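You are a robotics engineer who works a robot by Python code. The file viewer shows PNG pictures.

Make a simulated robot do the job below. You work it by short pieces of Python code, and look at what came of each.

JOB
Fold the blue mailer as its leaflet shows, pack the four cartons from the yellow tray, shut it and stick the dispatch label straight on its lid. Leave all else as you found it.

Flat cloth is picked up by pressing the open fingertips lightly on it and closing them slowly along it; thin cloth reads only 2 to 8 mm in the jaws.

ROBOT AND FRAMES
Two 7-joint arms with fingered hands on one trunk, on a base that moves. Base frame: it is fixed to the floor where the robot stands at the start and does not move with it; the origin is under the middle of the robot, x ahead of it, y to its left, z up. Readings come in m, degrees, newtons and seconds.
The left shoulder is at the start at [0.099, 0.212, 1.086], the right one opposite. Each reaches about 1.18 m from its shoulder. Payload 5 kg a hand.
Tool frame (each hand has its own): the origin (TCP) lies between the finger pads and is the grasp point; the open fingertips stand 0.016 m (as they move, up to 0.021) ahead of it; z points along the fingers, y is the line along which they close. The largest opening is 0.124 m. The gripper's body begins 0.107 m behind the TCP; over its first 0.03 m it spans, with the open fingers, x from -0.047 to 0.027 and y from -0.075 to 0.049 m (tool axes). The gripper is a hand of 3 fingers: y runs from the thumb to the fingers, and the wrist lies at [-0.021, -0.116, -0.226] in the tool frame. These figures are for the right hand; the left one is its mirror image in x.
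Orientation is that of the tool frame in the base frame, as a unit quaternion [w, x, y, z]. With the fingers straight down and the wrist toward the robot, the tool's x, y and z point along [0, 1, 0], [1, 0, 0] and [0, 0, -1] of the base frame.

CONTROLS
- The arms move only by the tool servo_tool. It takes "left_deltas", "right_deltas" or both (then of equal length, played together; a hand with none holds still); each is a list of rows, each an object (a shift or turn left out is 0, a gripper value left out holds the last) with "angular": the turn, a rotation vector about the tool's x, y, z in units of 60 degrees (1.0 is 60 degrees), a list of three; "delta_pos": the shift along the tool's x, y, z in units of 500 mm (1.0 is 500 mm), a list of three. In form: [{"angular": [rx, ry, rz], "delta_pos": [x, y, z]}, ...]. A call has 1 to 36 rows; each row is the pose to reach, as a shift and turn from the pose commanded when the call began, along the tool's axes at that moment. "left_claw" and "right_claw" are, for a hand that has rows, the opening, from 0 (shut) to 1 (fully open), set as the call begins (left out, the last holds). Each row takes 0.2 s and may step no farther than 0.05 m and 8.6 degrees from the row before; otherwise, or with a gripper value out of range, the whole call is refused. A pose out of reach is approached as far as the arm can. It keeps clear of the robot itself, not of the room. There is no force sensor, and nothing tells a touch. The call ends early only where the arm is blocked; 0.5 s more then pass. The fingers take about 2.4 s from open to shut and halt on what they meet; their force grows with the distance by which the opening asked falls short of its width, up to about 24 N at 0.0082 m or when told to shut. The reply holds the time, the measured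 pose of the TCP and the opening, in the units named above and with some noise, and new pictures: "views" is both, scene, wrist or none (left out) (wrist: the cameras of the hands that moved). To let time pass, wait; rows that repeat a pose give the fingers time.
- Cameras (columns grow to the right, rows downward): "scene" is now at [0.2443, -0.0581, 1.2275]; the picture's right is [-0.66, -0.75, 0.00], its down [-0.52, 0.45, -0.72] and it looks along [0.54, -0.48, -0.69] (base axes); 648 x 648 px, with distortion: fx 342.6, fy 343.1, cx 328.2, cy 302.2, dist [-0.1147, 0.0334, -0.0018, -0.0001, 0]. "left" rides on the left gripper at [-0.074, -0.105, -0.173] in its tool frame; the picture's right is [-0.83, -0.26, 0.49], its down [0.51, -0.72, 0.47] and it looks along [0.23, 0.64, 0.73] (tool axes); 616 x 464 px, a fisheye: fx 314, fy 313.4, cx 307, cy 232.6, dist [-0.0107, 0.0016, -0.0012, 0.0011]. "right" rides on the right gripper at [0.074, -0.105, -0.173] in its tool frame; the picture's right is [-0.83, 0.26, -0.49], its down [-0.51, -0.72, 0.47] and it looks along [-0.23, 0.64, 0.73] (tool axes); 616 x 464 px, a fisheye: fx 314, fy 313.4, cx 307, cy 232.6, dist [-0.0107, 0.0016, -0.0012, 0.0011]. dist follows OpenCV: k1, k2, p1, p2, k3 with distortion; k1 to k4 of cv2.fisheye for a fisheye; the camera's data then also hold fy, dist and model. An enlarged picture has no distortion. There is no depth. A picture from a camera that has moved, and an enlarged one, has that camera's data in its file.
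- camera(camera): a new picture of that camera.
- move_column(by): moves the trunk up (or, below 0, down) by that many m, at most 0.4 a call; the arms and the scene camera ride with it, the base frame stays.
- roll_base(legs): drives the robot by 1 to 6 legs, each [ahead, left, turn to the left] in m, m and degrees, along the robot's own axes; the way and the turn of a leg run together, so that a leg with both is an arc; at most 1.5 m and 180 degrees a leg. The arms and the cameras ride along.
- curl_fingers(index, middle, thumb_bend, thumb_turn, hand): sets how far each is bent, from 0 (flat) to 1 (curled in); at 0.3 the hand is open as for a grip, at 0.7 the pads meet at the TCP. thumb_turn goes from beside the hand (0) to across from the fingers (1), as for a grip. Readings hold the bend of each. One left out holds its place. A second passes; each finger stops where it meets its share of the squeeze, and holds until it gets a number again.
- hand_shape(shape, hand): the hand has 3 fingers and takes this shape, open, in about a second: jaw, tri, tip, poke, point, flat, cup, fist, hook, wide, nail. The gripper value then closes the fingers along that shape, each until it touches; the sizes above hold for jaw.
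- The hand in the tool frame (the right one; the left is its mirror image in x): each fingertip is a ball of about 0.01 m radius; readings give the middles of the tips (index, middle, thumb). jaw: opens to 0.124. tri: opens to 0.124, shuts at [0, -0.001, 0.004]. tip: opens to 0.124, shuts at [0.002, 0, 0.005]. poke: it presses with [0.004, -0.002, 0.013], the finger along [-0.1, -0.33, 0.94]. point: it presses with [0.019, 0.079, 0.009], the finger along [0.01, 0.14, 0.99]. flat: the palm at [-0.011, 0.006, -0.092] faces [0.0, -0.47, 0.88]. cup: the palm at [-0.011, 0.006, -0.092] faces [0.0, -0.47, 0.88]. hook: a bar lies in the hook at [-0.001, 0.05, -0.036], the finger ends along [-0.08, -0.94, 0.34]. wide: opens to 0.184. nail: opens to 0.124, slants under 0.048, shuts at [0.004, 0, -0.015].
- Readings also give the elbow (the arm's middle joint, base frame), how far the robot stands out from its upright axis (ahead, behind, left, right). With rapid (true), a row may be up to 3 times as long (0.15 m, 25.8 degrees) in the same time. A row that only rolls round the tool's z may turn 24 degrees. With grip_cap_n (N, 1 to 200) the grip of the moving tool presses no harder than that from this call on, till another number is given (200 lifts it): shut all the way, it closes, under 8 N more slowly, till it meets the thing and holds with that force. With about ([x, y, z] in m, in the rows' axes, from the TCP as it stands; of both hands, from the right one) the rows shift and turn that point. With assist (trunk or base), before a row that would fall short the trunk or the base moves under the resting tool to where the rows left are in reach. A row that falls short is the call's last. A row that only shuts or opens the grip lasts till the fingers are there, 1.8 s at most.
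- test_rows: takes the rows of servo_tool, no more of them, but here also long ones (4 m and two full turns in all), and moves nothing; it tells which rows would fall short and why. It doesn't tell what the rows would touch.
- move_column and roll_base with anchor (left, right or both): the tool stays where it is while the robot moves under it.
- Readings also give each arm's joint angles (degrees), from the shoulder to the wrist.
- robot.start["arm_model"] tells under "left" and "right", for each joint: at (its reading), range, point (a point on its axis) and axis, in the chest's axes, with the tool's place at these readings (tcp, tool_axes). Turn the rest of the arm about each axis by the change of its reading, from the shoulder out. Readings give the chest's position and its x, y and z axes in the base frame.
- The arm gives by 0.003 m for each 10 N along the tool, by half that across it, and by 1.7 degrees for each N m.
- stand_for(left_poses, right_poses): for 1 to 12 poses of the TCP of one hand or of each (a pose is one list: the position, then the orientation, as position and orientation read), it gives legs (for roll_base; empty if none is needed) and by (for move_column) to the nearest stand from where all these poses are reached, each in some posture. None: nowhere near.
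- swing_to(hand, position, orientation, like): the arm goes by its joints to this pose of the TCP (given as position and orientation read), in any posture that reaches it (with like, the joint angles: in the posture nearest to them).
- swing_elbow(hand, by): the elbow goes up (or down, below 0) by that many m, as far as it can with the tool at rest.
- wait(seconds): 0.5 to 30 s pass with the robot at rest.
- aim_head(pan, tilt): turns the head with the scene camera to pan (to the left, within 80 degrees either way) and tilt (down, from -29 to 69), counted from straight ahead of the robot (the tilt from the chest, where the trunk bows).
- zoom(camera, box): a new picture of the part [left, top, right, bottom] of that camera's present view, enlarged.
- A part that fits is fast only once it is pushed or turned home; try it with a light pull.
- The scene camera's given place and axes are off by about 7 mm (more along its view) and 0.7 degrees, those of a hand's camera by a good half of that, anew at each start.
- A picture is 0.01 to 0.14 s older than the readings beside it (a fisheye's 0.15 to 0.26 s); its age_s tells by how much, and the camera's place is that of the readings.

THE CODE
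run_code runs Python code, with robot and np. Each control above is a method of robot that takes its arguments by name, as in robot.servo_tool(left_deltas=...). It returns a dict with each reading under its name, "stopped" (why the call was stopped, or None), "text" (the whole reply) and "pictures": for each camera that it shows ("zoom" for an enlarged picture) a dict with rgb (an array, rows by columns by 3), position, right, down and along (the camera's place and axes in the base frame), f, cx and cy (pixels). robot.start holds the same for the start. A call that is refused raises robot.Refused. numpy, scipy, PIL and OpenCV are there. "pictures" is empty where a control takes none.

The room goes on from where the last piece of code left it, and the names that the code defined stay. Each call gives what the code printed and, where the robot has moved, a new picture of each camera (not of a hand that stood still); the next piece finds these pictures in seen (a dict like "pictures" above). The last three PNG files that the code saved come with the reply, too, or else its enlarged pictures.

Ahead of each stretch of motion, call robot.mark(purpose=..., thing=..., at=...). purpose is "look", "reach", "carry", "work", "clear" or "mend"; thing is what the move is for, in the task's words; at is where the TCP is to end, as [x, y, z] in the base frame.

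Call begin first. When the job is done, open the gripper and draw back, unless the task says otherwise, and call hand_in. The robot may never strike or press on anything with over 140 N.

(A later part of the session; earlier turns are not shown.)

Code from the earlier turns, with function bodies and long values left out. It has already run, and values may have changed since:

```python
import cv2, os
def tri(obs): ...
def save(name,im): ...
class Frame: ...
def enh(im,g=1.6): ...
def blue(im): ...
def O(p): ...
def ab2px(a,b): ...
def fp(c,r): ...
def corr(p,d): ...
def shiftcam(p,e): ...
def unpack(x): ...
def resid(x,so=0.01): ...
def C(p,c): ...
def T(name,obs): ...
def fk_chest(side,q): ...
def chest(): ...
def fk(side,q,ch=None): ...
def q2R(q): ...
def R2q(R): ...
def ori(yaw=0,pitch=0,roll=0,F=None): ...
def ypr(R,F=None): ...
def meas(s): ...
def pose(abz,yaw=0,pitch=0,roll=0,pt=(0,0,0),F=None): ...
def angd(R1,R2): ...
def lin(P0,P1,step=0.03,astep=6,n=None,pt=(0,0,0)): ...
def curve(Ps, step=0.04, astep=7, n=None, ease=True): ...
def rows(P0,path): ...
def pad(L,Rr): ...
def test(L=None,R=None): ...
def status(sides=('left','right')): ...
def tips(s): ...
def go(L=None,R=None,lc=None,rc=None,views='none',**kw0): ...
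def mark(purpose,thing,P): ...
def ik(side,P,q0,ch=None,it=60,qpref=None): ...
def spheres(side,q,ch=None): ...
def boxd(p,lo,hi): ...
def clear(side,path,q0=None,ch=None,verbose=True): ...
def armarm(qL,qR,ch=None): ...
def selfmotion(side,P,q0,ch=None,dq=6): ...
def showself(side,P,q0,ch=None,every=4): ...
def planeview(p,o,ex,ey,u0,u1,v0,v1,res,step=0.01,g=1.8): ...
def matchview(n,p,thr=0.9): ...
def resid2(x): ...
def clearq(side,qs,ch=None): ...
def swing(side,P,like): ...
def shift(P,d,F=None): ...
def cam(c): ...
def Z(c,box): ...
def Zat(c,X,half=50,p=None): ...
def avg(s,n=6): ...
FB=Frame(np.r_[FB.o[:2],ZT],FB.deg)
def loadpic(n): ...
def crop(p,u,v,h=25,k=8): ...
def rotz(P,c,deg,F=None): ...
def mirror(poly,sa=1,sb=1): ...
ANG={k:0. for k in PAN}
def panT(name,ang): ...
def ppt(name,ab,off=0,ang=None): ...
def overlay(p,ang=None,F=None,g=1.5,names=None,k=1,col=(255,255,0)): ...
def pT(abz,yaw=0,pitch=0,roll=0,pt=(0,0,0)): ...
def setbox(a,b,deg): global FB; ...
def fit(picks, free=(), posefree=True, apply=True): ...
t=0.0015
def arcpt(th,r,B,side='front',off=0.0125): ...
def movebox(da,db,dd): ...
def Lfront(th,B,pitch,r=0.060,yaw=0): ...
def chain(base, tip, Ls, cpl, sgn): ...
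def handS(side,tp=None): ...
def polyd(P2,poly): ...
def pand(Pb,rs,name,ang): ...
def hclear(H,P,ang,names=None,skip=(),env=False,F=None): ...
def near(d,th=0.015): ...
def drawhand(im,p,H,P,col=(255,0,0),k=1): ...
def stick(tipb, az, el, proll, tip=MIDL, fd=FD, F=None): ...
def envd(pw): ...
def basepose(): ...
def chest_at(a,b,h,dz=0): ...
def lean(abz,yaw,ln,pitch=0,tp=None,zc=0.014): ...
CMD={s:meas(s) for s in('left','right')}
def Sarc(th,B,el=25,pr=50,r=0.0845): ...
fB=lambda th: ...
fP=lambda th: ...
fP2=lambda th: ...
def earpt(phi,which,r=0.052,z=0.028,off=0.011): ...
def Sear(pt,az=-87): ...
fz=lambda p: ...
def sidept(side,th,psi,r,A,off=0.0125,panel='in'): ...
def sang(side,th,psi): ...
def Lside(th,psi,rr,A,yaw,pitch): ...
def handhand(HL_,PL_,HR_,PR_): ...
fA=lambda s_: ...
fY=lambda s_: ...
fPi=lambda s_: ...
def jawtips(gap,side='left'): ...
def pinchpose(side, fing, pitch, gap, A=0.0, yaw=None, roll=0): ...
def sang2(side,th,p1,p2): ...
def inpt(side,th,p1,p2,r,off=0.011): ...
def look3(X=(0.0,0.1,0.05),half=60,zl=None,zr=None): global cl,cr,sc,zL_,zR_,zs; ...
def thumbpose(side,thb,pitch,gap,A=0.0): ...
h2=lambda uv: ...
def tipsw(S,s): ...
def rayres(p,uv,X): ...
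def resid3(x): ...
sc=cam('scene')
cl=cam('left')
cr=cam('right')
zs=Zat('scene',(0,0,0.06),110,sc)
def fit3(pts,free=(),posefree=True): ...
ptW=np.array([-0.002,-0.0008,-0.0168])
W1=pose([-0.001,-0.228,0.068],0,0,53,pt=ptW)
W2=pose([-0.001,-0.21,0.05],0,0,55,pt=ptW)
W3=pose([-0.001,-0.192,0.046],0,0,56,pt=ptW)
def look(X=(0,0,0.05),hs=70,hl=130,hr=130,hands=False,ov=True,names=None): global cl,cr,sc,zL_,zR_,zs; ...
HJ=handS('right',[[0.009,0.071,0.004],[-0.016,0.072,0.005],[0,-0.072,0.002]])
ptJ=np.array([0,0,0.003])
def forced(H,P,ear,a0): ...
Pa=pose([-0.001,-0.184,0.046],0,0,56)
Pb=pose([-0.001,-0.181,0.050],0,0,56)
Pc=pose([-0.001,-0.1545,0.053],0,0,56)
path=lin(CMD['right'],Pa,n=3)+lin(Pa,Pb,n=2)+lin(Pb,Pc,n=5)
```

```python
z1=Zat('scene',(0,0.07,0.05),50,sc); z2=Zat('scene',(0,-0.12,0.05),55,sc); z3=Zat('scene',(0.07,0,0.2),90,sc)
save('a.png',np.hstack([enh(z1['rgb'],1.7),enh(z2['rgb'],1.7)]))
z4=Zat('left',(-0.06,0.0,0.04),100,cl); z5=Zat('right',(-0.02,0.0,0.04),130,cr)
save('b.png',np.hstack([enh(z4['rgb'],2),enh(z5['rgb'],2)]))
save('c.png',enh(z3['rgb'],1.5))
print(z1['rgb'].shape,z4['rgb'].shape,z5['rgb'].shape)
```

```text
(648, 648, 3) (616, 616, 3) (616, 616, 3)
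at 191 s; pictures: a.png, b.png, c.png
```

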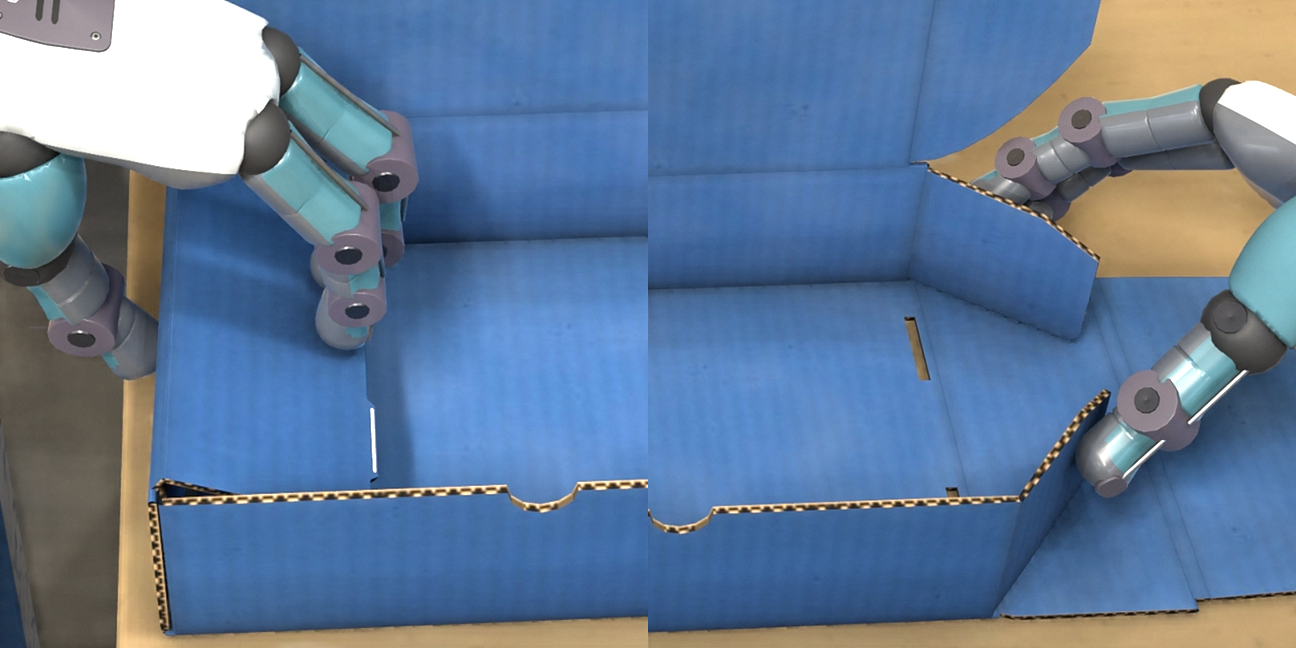

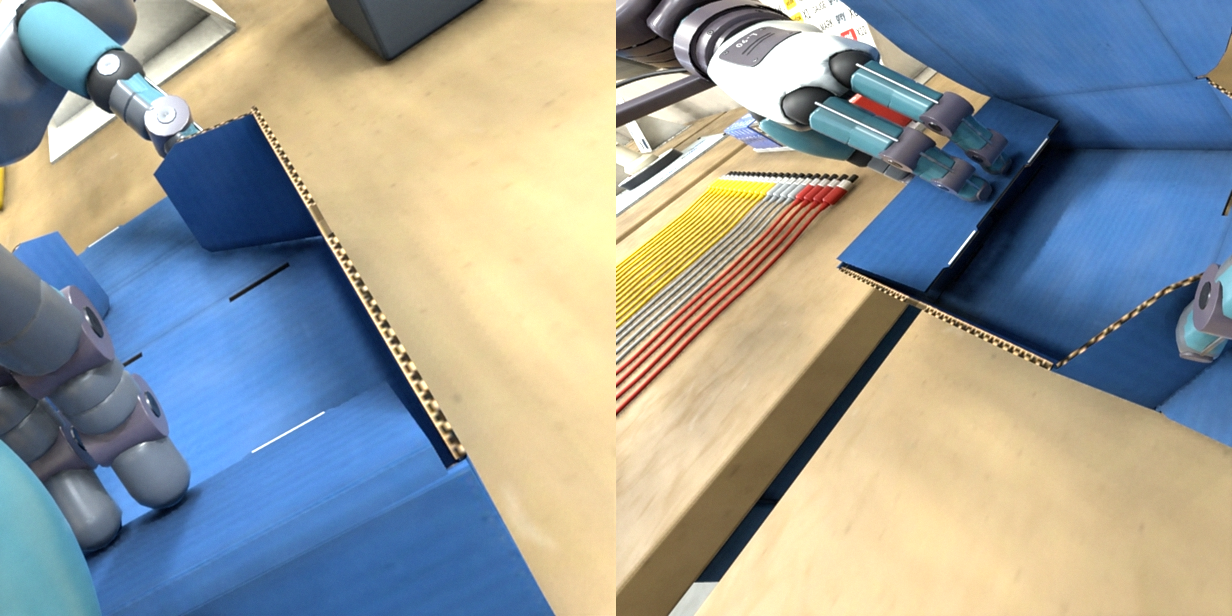

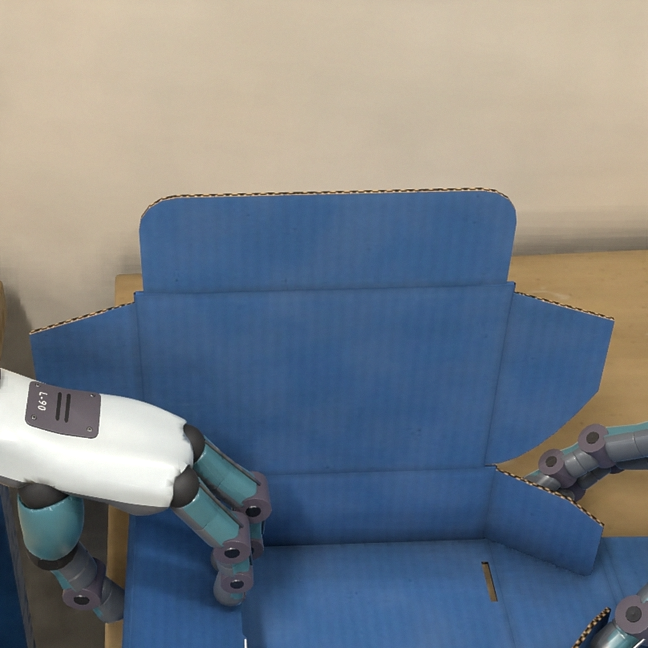

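```python
picks=[(z2,'base',(.058,-.1147),t,(909.5-648,318)),(z2,'base',(.026,-.1147),t,(924.5-648,379)),(z2,'base',(-.026,-.1147),t,(952-648,489)),
(z4,'base',(-.058,-.1147),t,(288,265)),(z4,'base',(-.026,-.1147),t,(230,299)),(z4,'base',(.026,-.1147),t,(142,354)),
(z1,'front',(-.1525,.118),0,(162,502)),(z2,'front',(-.1525,-.118),0,(1021-648,498)),(z4,'front',(-.1525,.118),0,(462,458)),(z4,'front',(-.1525,-.118),0,(254,109)),(z5,'front',(-.1525,.118),0,(840-616,267)),(z5,'front',(-.1525,-.118),0,(1053-616,366)),
(z2,'feR',(-.135,-.1925),0,(1107-648,393)),(z2,'beR',(.135,-.1925),0,(1098-648,259)),(z2,'back',(.1525,-.118),0,(928-648,163)),(z5,'back',(.1525,-.118),0,(1209-616,79)),
(z3,'duL',(.278,.173),0,(30,332)),(z3,'duR',(.278,-.173),0,(614,319)),(z2,'outR',(-.08,-.1945),0,(1197-648,609)),
(z5,'inL',(-.0735,.2715),0,(924-616,292)),(z5,'inL',(.0735,.2715),0,(1058-616,122))]
s=fit(picks,free=('front','back','lid','feR','beR','inL','outL'))
look((0,-0.02,0.05),95,170,170); status()
```

```text
pose [-0.0128  0.1412 -2.1588] {'front': 89.3, 'back': 90.2, 'lid': 1.6, 'feR': 48.2, 'beR': 31.4, 'inL': 78.1, 'outL': 89.7} res mm [0.3 0.1 0.4 1.2 0.5 0.9 1.3 0.6 0.6 2.2 1.  2.  1.4 0.1 0.3 2.1 1.1 0.2 0.5 0.5 0.1]
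left tcp [0.001  0.0955 0.0599] ypr [-88.   14.9  -0.2] err mm [-0.1 -0.6 -0.5] deg 0.3 gap 0.0525 jaw [0.53, 0.53, 0.53, 1.0]
    tips [[-0.0097, 0.0359, 0.0053], [0.0162, 0.0353, 0.0048], [0.0001, -0.0366, 0.0034]] -> [[-0.0075, 0.0591, 0.0641], [0.0184, 0.0607, 0.0643], [-0.0001, 0.13, 0.0472]]
    q [96.4, 41.6, -102.8, 94.3, -49.4, 35.7, 112.1] elbow [-0.26  0.58  0.4 ]
right tcp [ 0.0194 -0.1584  0.0528] ypr [ 4.3 -0.1 55.7] err mm [ 1.1  0.5 -0.2] deg 0.4 gap 0.1023 wide [0.42, 0.42, 0.33, 0.98]
    tips [[0.0084, 0.0529, 0.0067], [-0.0164, 0.0522, 0.0048], [-0.0005, -0.0664, 0.0032]] -> [[0.0714, -0.1442, 0.0559], [0.0718, -0.1597, 0.0365], [-0.047, -0.161, 0.0507]]
    q [56.3, 67.0, -65.1, 99.8, 128.5, -17.8, -0.2] elbow [-0.44 -0.57  0.32]
at 191 s; pictures: a.png
```

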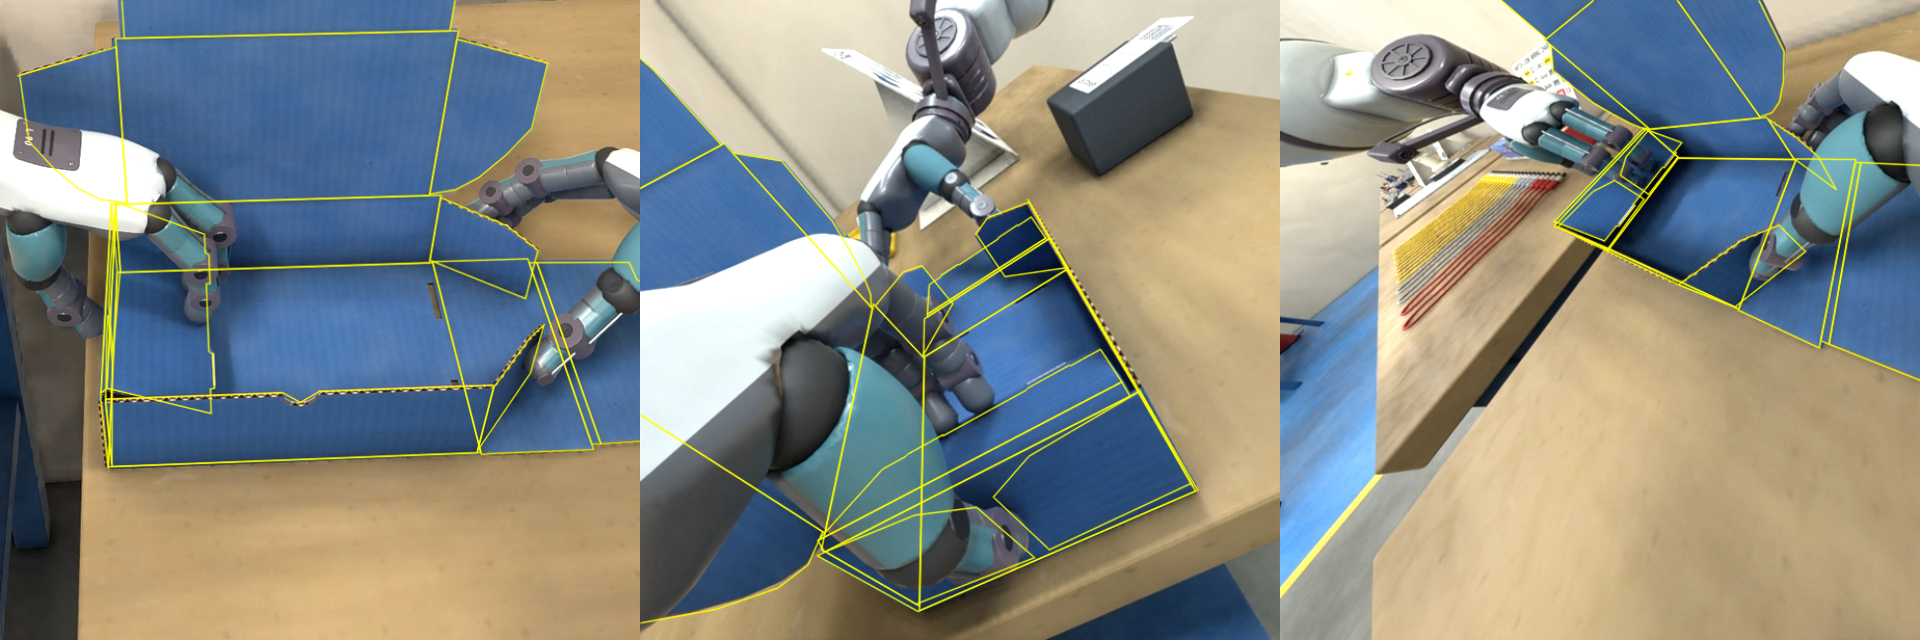

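```python
P1=thumbpose('left',(0.1315,0.042),3,0.030)
HL1=handS('left',jawtips(0.030,'left'))
print(near(hclear(HL1,P1,dict(ANG,spL=60,inL=87),env=True),0.02))
path=lin(CMD['left'],P1,n=5)
clear('left',path)
mark('work','left inner panel of the mailer',P1)
r=go(L=path,lc=0.030/0.124,grip_cap_n=16)
status(['left'])
ANG.update(spL=60,inL=87)
look((0,0.09,0.05),45,120,50,ov=False)
```

```text
{'feL': (-0.0005, 'thbT'), 'beL': (-0.0007, 'thbT'), 'outL': (-0.0017, 'thbT'), 'spL': (0.0068, 'thb2'), 'inL': (-0.0012, 'idxT'), 'duL': (0.019, 'flange')}
left ikerr 0.0000 qend [ 105.   37. -112.   95.  -58.   37.  123.] {}
left tcp [0.     0.1056 0.046 ] ypr [-90.1   3.3   0.3] err mm [ 0.  -0.2 -1.4] deg 0.4 gap 0.0373 jaw [0.62, 0.59, 0.59, 1.0]
    tips [[-0.0082, 0.0244, 0.0036], [0.0152, 0.0271, 0.0039], [-0.0002, -0.0247, 0.0029]] -> [[-0.0082, 0.081, 0.0438], [0.0152, 0.0783, 0.0438], [-0.0001, 0.1301, 0.0417]]
    q [104.8, 37.0, -113.1, 94.4, -57.5, 36.2, 122.1] elbow [-0.23  0.55  0.45]
at 194 s; pictures: scene, left, a.png
```

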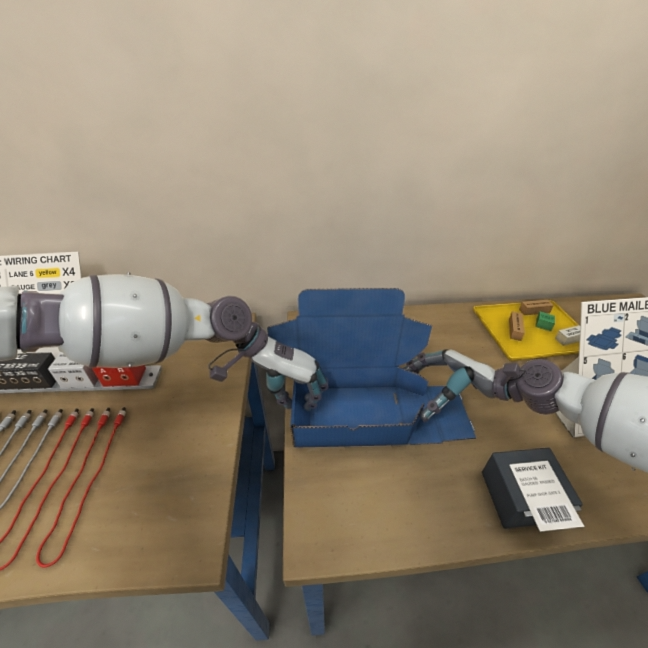

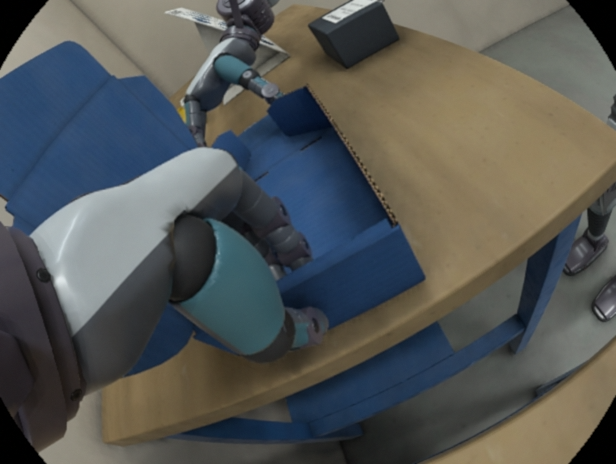

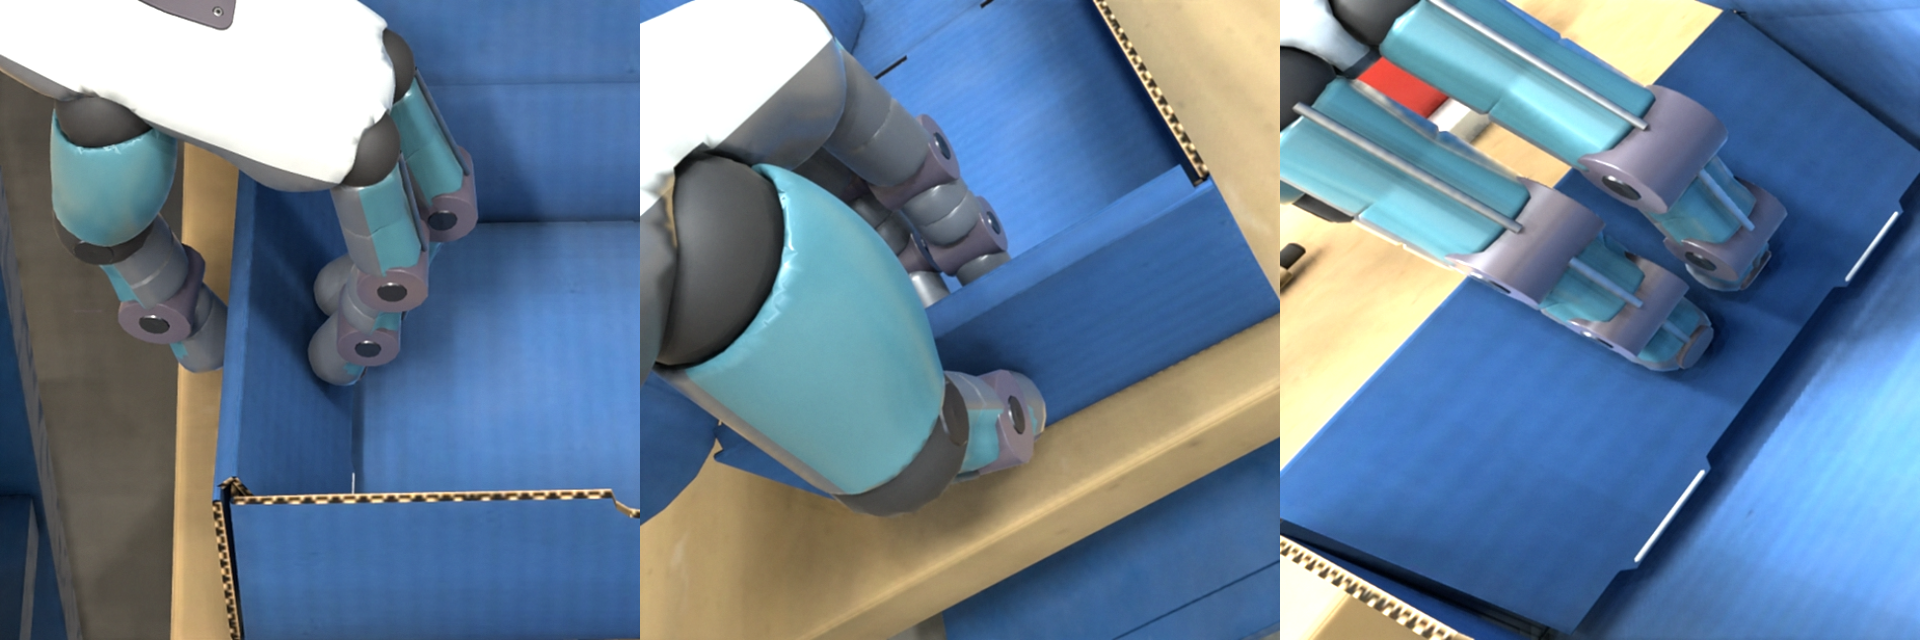

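```python
P2=thumbpose('left',(0.1305,0.034),0,0.009)
HL2=handS('left',jawtips(0.009,'left'))
print(near(hclear(HL2,P2,dict(ANG,spL=90,inL=90),env=True),0.02))
path=lin(CMD['left'],P2,n=4)+[P2]*2
mark('work','left inner panel of the mailer',P2)
r=go(L=path,lc=0.0,grip_cap_n=16)
status(['left'])
ANG.update(spL=88,inL=88)
look((0,0.10,0.04),45,120,50,ov=False)
```

```text
{'feL': (-0.0014, 'thbT'), 'beL': (-0.0017, 'thbT'), 'outL': (-0.0027, 'thbT'), 'spL': (0.0096, 'thb2'), 'inL': (0.0027, 'idxT'), 'duL': (0.0184, 'flange')}
left tcp [0.0003 0.1138 0.0416] ypr [-89.7   0.1   0. ] err mm [ 0.3 -1.2  3.6] deg 0.3 gap 0.0173 jaw [0.7, 0.68, 0.65, 1.0]
    tips [[-0.0082, 0.0128, 0.0029], [0.0154, 0.0151, 0.003], [-0.0012, -0.0108, 0.0014]] -> [[-0.0079, 0.1009, 0.0387], [0.0158, 0.0987, 0.0386], [-0.001, 0.1246, 0.0402]]
    q [106.3, 36.0, -115.3, 94.2, -59.4, 36.6, 124.8] elbow [-0.23  0.55  0.46]
at 195 s; pictures: scene, left, a.png
```

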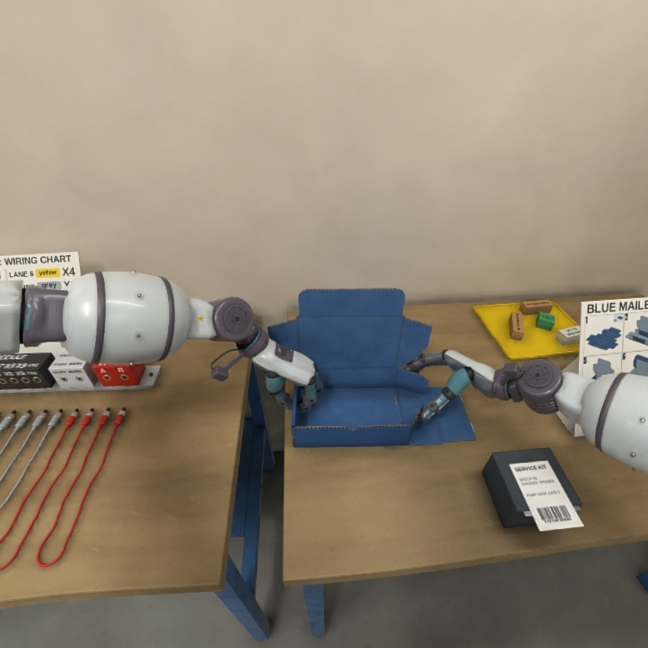

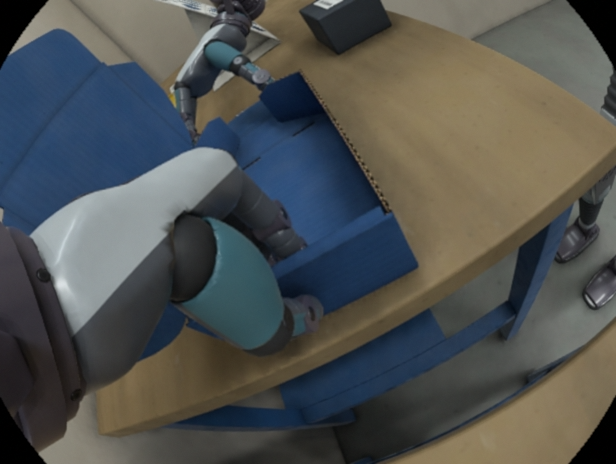

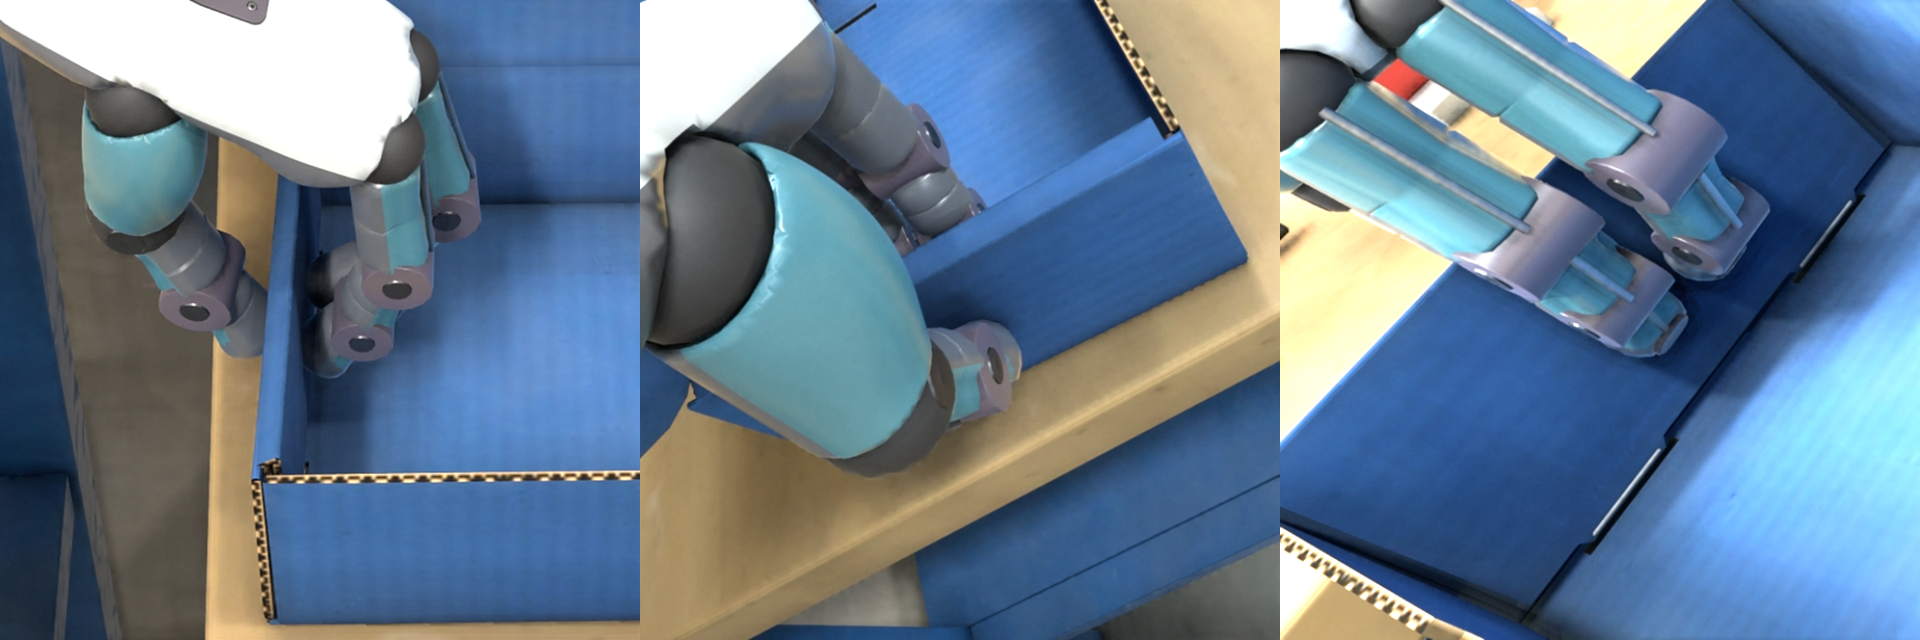

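```python
z1=Zat('scene',(-0.075,0.113,0.06),18,sc); z2=Zat('right',(-0.042,0.11,0.003),18,cr); z3=Zat('right',(0.042,0.11,0.003),18,cr); z4=Zat('left',(-0.07,0.115,0.07),30,cl)
save('a.png',np.hstack([enh(z1['rgb'],2)[16:632],enh(z4['rgb'],2)]))
save('b.png',np.hstack([enh(z2['rgb'],2.2),enh(z3['rgb'],2.2)]))
```

```text
at 195 s; pictures: a.png, b.png
```

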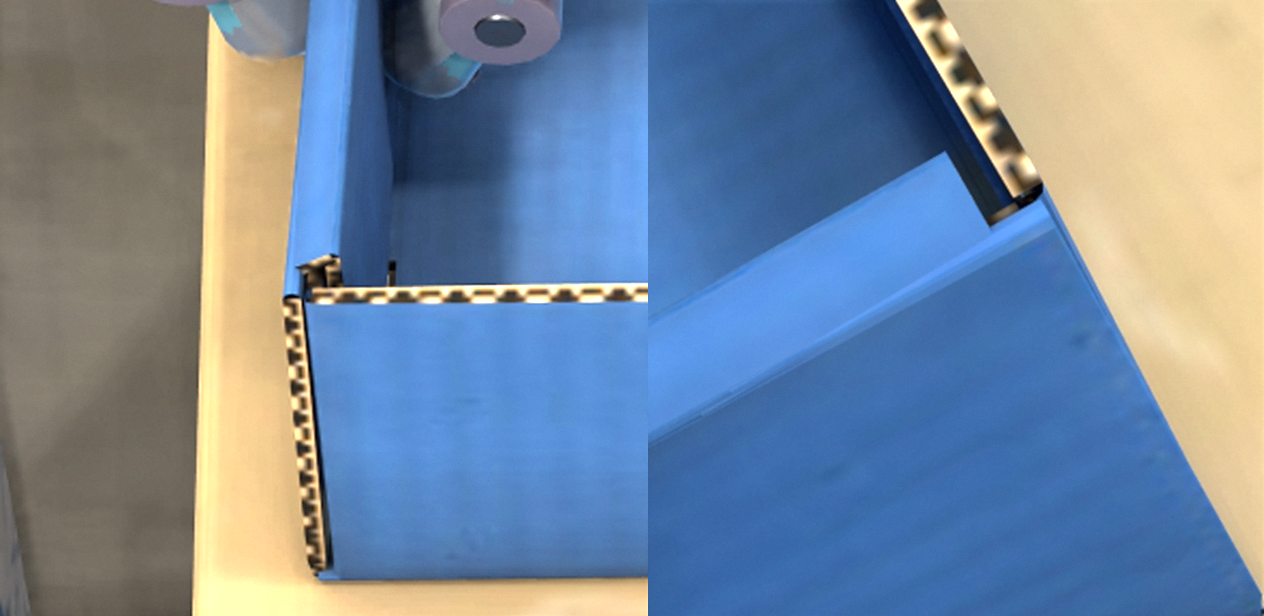

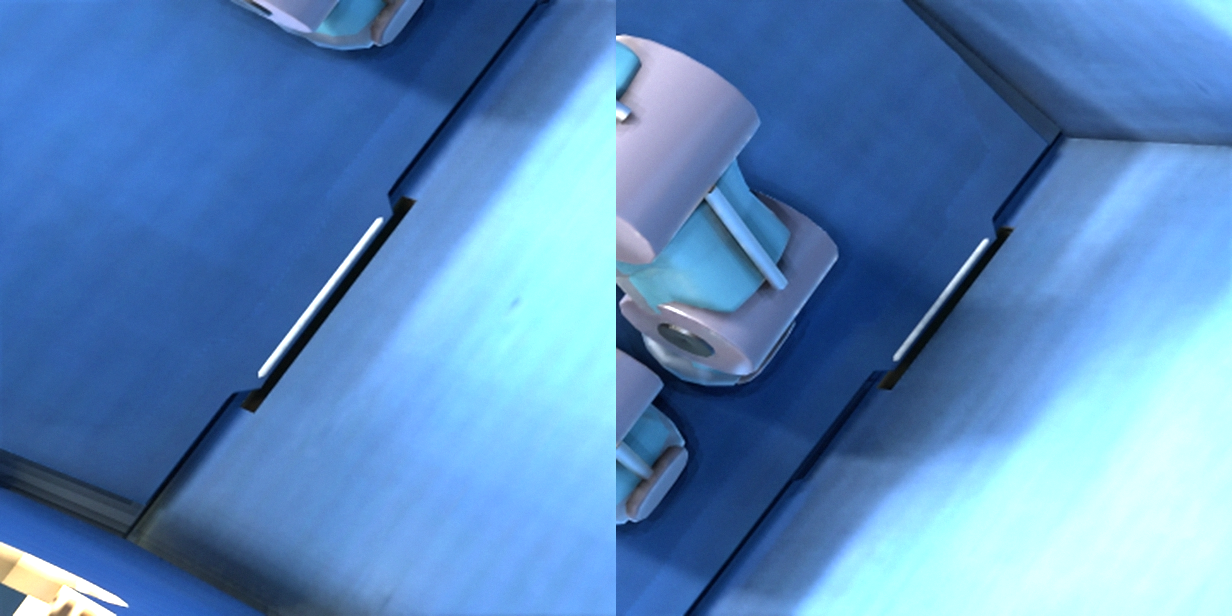

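```python
P3=shift(CMD['left'],(0,0.0005,-0.006))
mark('work','left inner panel tabs into their slots',P3)
r=go(L=lin(CMD['left'],P3,n=3),lc=0.0,grip_cap_n=22)
status(['left'])
sc=cam('scene'); cr=cam('right')
z1=Zat('scene',(-0.075,0.113,0.06),18,sc); z2=Zat('right',(-0.042,0.11,0.003),18,cr); z3=Zat('right',(0.042,0.11,0.003),18,cr)
save('a.png',np.hstack([enh(z1['rgb'],2)[16:632],enh(z2['rgb'],2.2),enh(z3['rgb'],2.2)]))
```

```text
left tcp [0.0006 0.1129 0.0404] ypr [-89.8   0.2   0. ] err mm [ 0.6 -2.6  8.4] deg 0.3 gap 0.015 jaw [0.7, 0.69, 0.66, 1.0]
    tips [[-0.0082, 0.0128, 0.0029], [0.0149, 0.0142, 0.0029], [-0.0012, -0.0108, 0.0014]] -> [[-0.0076, 0.1001, 0.0375], [0.0155, 0.0988, 0.0376], [-0.0006, 0.1237, 0.039]]
    q [106.0, 36.0, -115.2, 94.1, -59.3, 36.6, 124.5] elbow [-0.23  0.54  0.46]
at 196 s; pictures: scene, a.png
```

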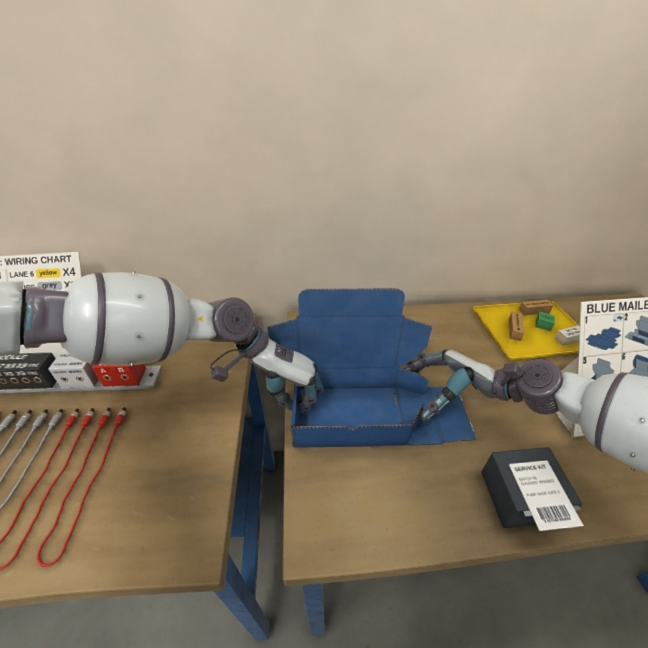

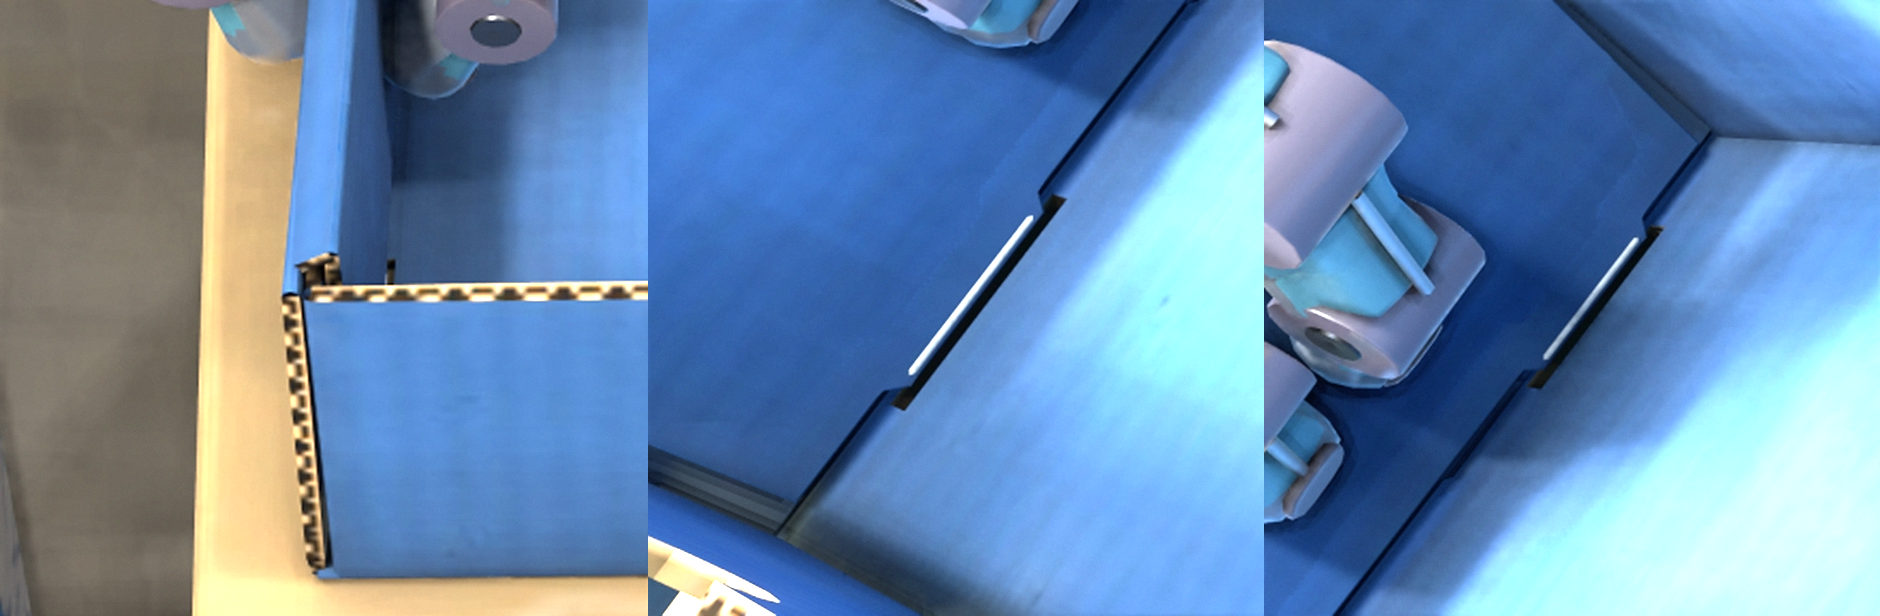

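```python
P4=shift(CMD['left'],(0,-0.002,0.007))
mark('work','left inner panel tabs into their slots',P4)
r=go(L=lin(CMD['left'],P4,n=2)+[P4],lc=0.0,grip_cap_n=9)
status(['left'])
def tabs():
    global sc,cr,z1,z2,z3
    sc=cam('scene'); cr=cam('right')
    z1=Zat('scene',(-0.075,0.113,0.06),18,sc); z2=Zat('right',(-0.042,0.11,0.003),18,cr); z3=Zat('right',(0.042,0.11,0.003),18,cr)
    save('a.png',np.hstack([enh(z1['rgb'],2)[16:632],enh(z2['rgb'],2.2),enh(z3['rgb'],2.2)]))
tabs()
z5=Zat('scene',(0.042,-0.1147,0.003),14,sc)
save('b.png',planeview(z5,FB.w((0,0,0.003)),FB.R[:,1]*-1,FB.R[:,0]*-1,0.095,0.135,-0.065,-0.02,0.0001,0.005))
```

```text
left tcp [0.0008 0.1107 0.0413] ypr [-89.8  -0.    0. ] err mm [ 0.8 -2.8  2.3] deg 0.2 gap 0.0139 jaw [0.7, 0.69, 0.66, 1.0]
    tips [[-0.0078, 0.0118, 0.0039], [0.0158, 0.0139, 0.0027], [-0.0003, -0.0135, 0.0019]] -> [[-0.0069, 0.0989, 0.0374], [0.0167, 0.0969, 0.0386], [0.0005, 0.1242, 0.0394]]
    q [106.4, 35.9, -115.4, 94.3, -59.5, 36.6, 125.0] elbow [-0.22  0.54  0.46]
at 197 s; pictures: scene, a.png, b.png
```

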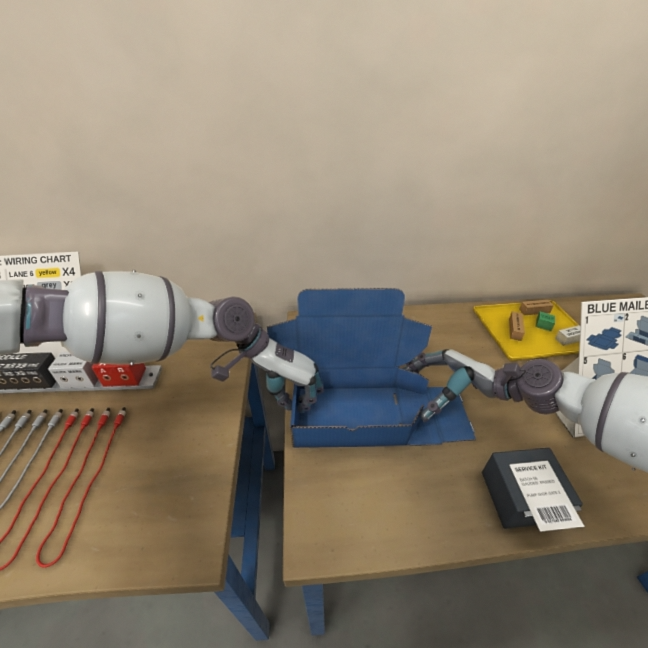

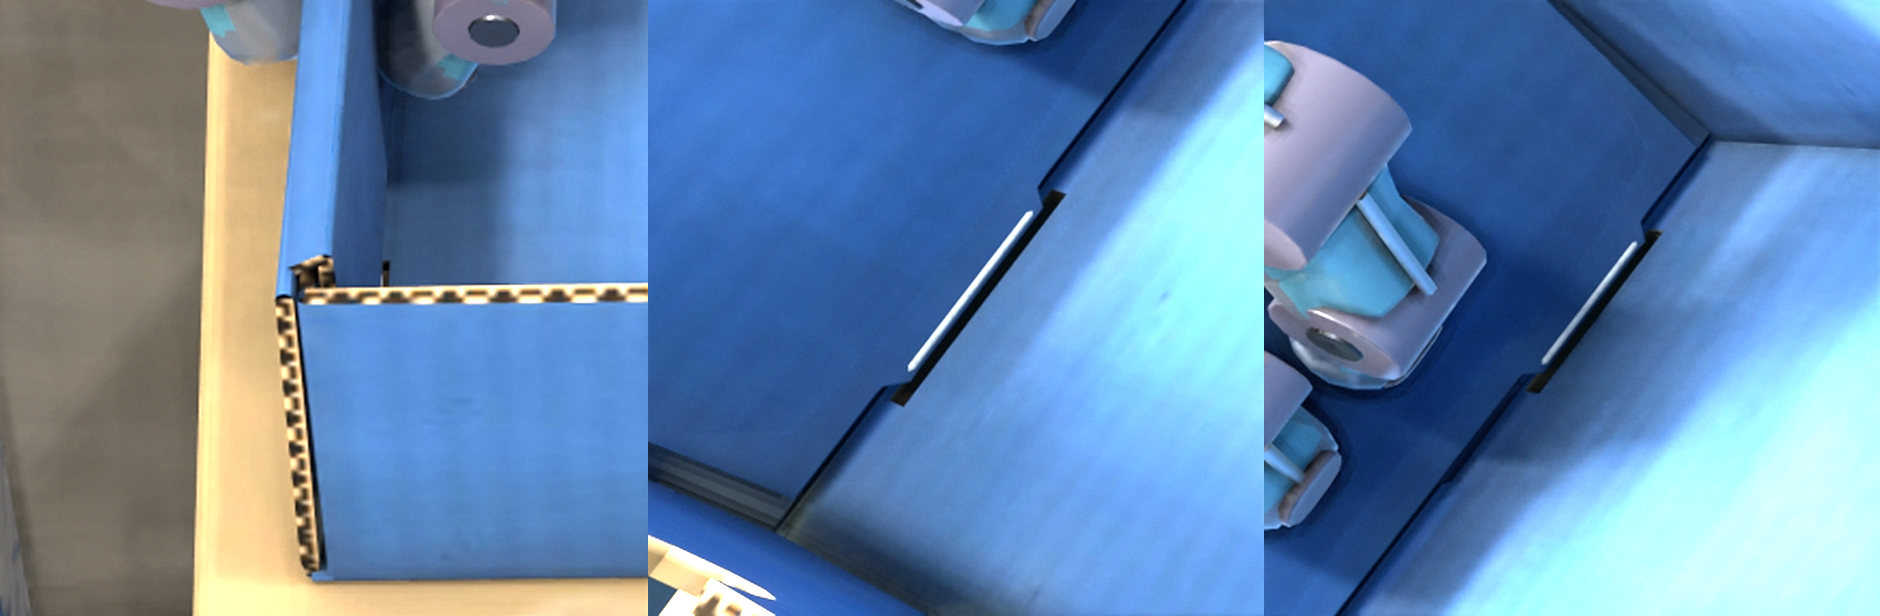

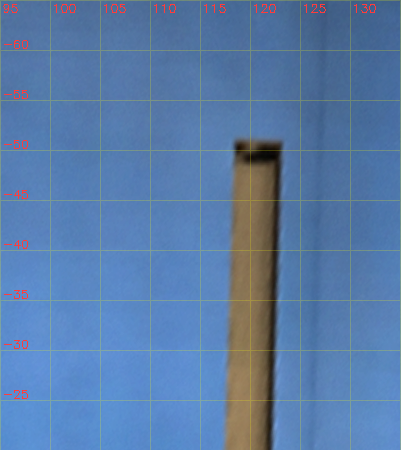

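```python
cr=cam('right'); save('c.png',enh(cr['rgb'],1.5))
za=Z('right',[450,390,514,454]); zb=Z('right',[462,425,492,455])
zc=Zat('right',(-0.062,0.112,0.003),9,cr); zd=Zat('right',(-0.03,0.112,0.003),9,cr)
save('a.png',np.hstack([enh(za['rgb'],1.5),enh(zb['rgb'],1.5)]))
save('b.png',np.hstack([enh(zc['rgb'],2.6),enh(zd['rgb'],2.6)]))
```

```text
at 197 s; pictures: c.png, a.png, b.png
```

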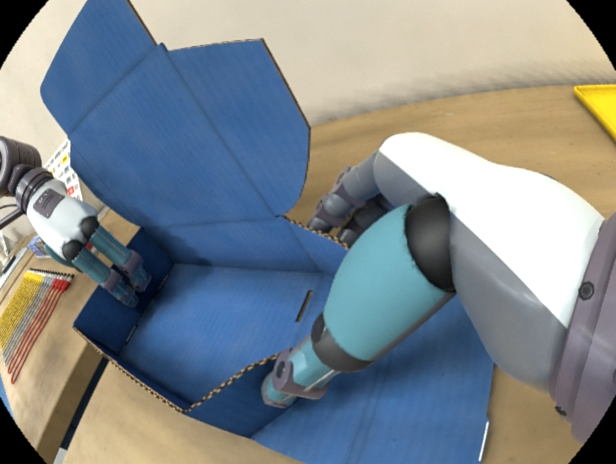

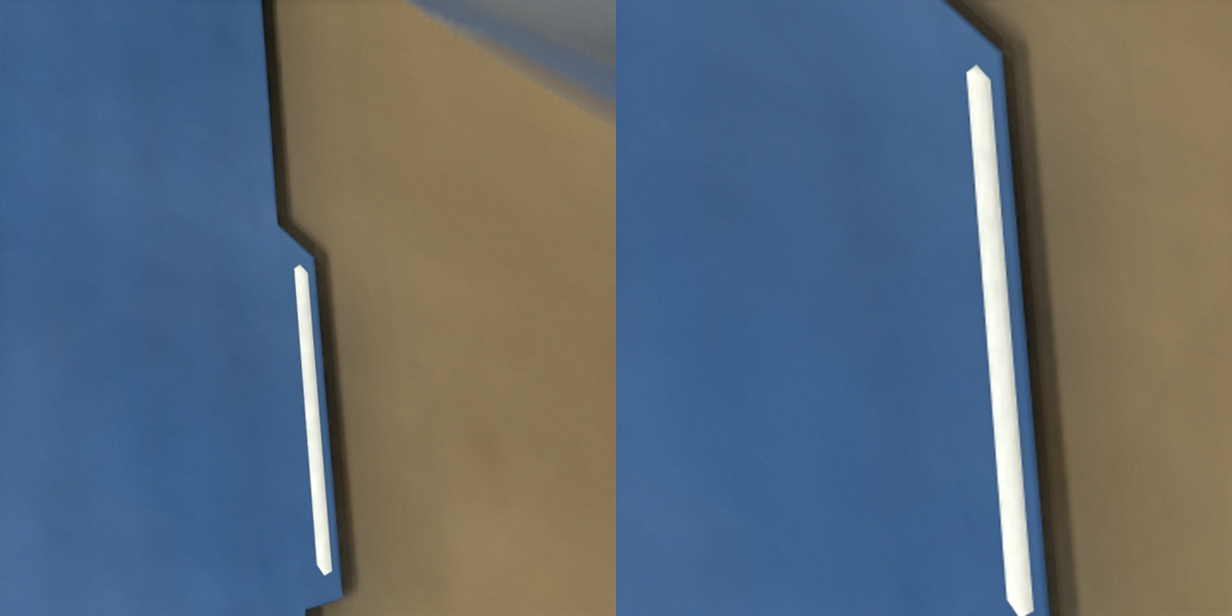

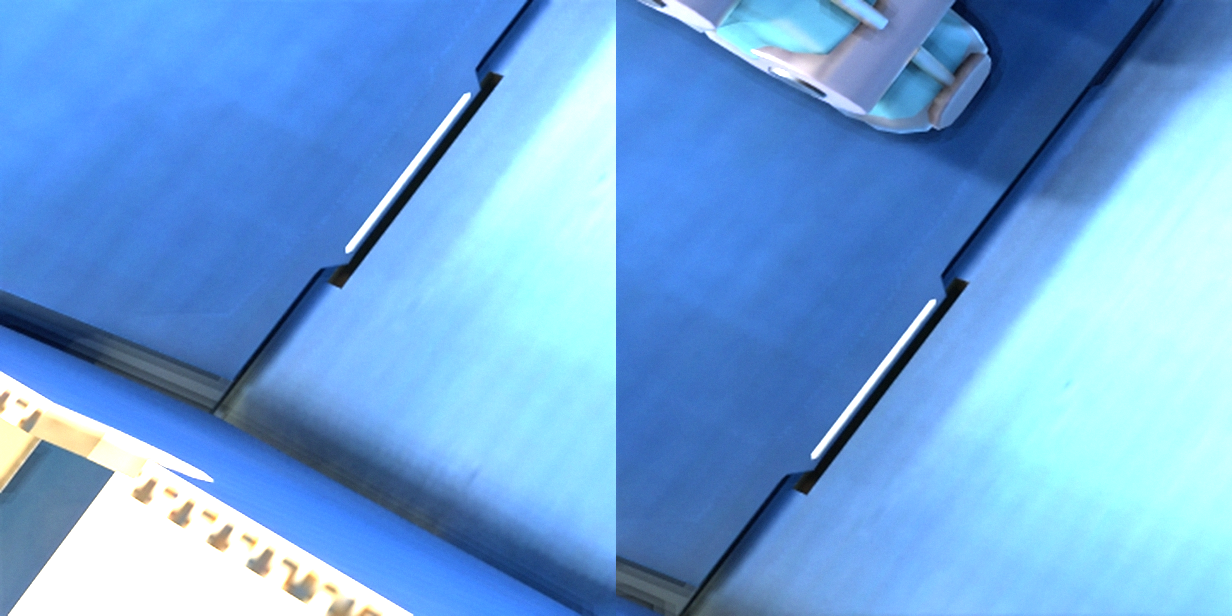

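```python
P5=pose([0.0005,0.1115,0.029],-90,-9,0)
path=[CMD['left']]+lin(CMD['left'],P5,n=5)
qs=clear('left',path); 
print(near(hclear(HL2,P5,dict(ANG,spL=90,inL=90),env=True),0.02))
mark('work','left inner panel tabs into their slots',P5)
r=go(L=path,lc=0.0,grip_cap_n=200)
status(['left'])
tabs()
```

```text
left ikerr 0.0000 qend [ 111.   30. -122.   94.  -65.   37.  134.] {}
{'base': (0.0091, 'midT'), 'feL': (-0.0038, 'thbT'), 'beL': (-0.0046, 'thbT'), 'outL': (-0.0057, 'thbT'), 'spL': (0.0011, 'thb1'), 'inL': (0.0003, 'thbT'), 'duL': (0.0156, 'flange'), 'table': (0.0121, 'midT')}
left tcp [0.0003 0.1094 0.037 ] ypr [-89.7  -8.6   0. ] err mm [-0.2 -2.1  8. ] deg 0.5 gap 0.0125 jaw [0.71, 0.71, 0.66, 1.0]
    tips [[-0.0077, 0.0086, 0.003], [0.0149, 0.0114, 0.0012], [0.0002, -0.0143, 0.0015]] -> [[-0.0073, 0.1013, 0.0328], [0.0153, 0.0983, 0.0341], [0.0005, 0.1237, 0.0376]]
    q [111.4, 30.4, -121.5, 93.9, -65.0, 37.7, 134.5] elbow [-0.2   0.51  0.49]
at 199 s; pictures: scene, left, a.png
```

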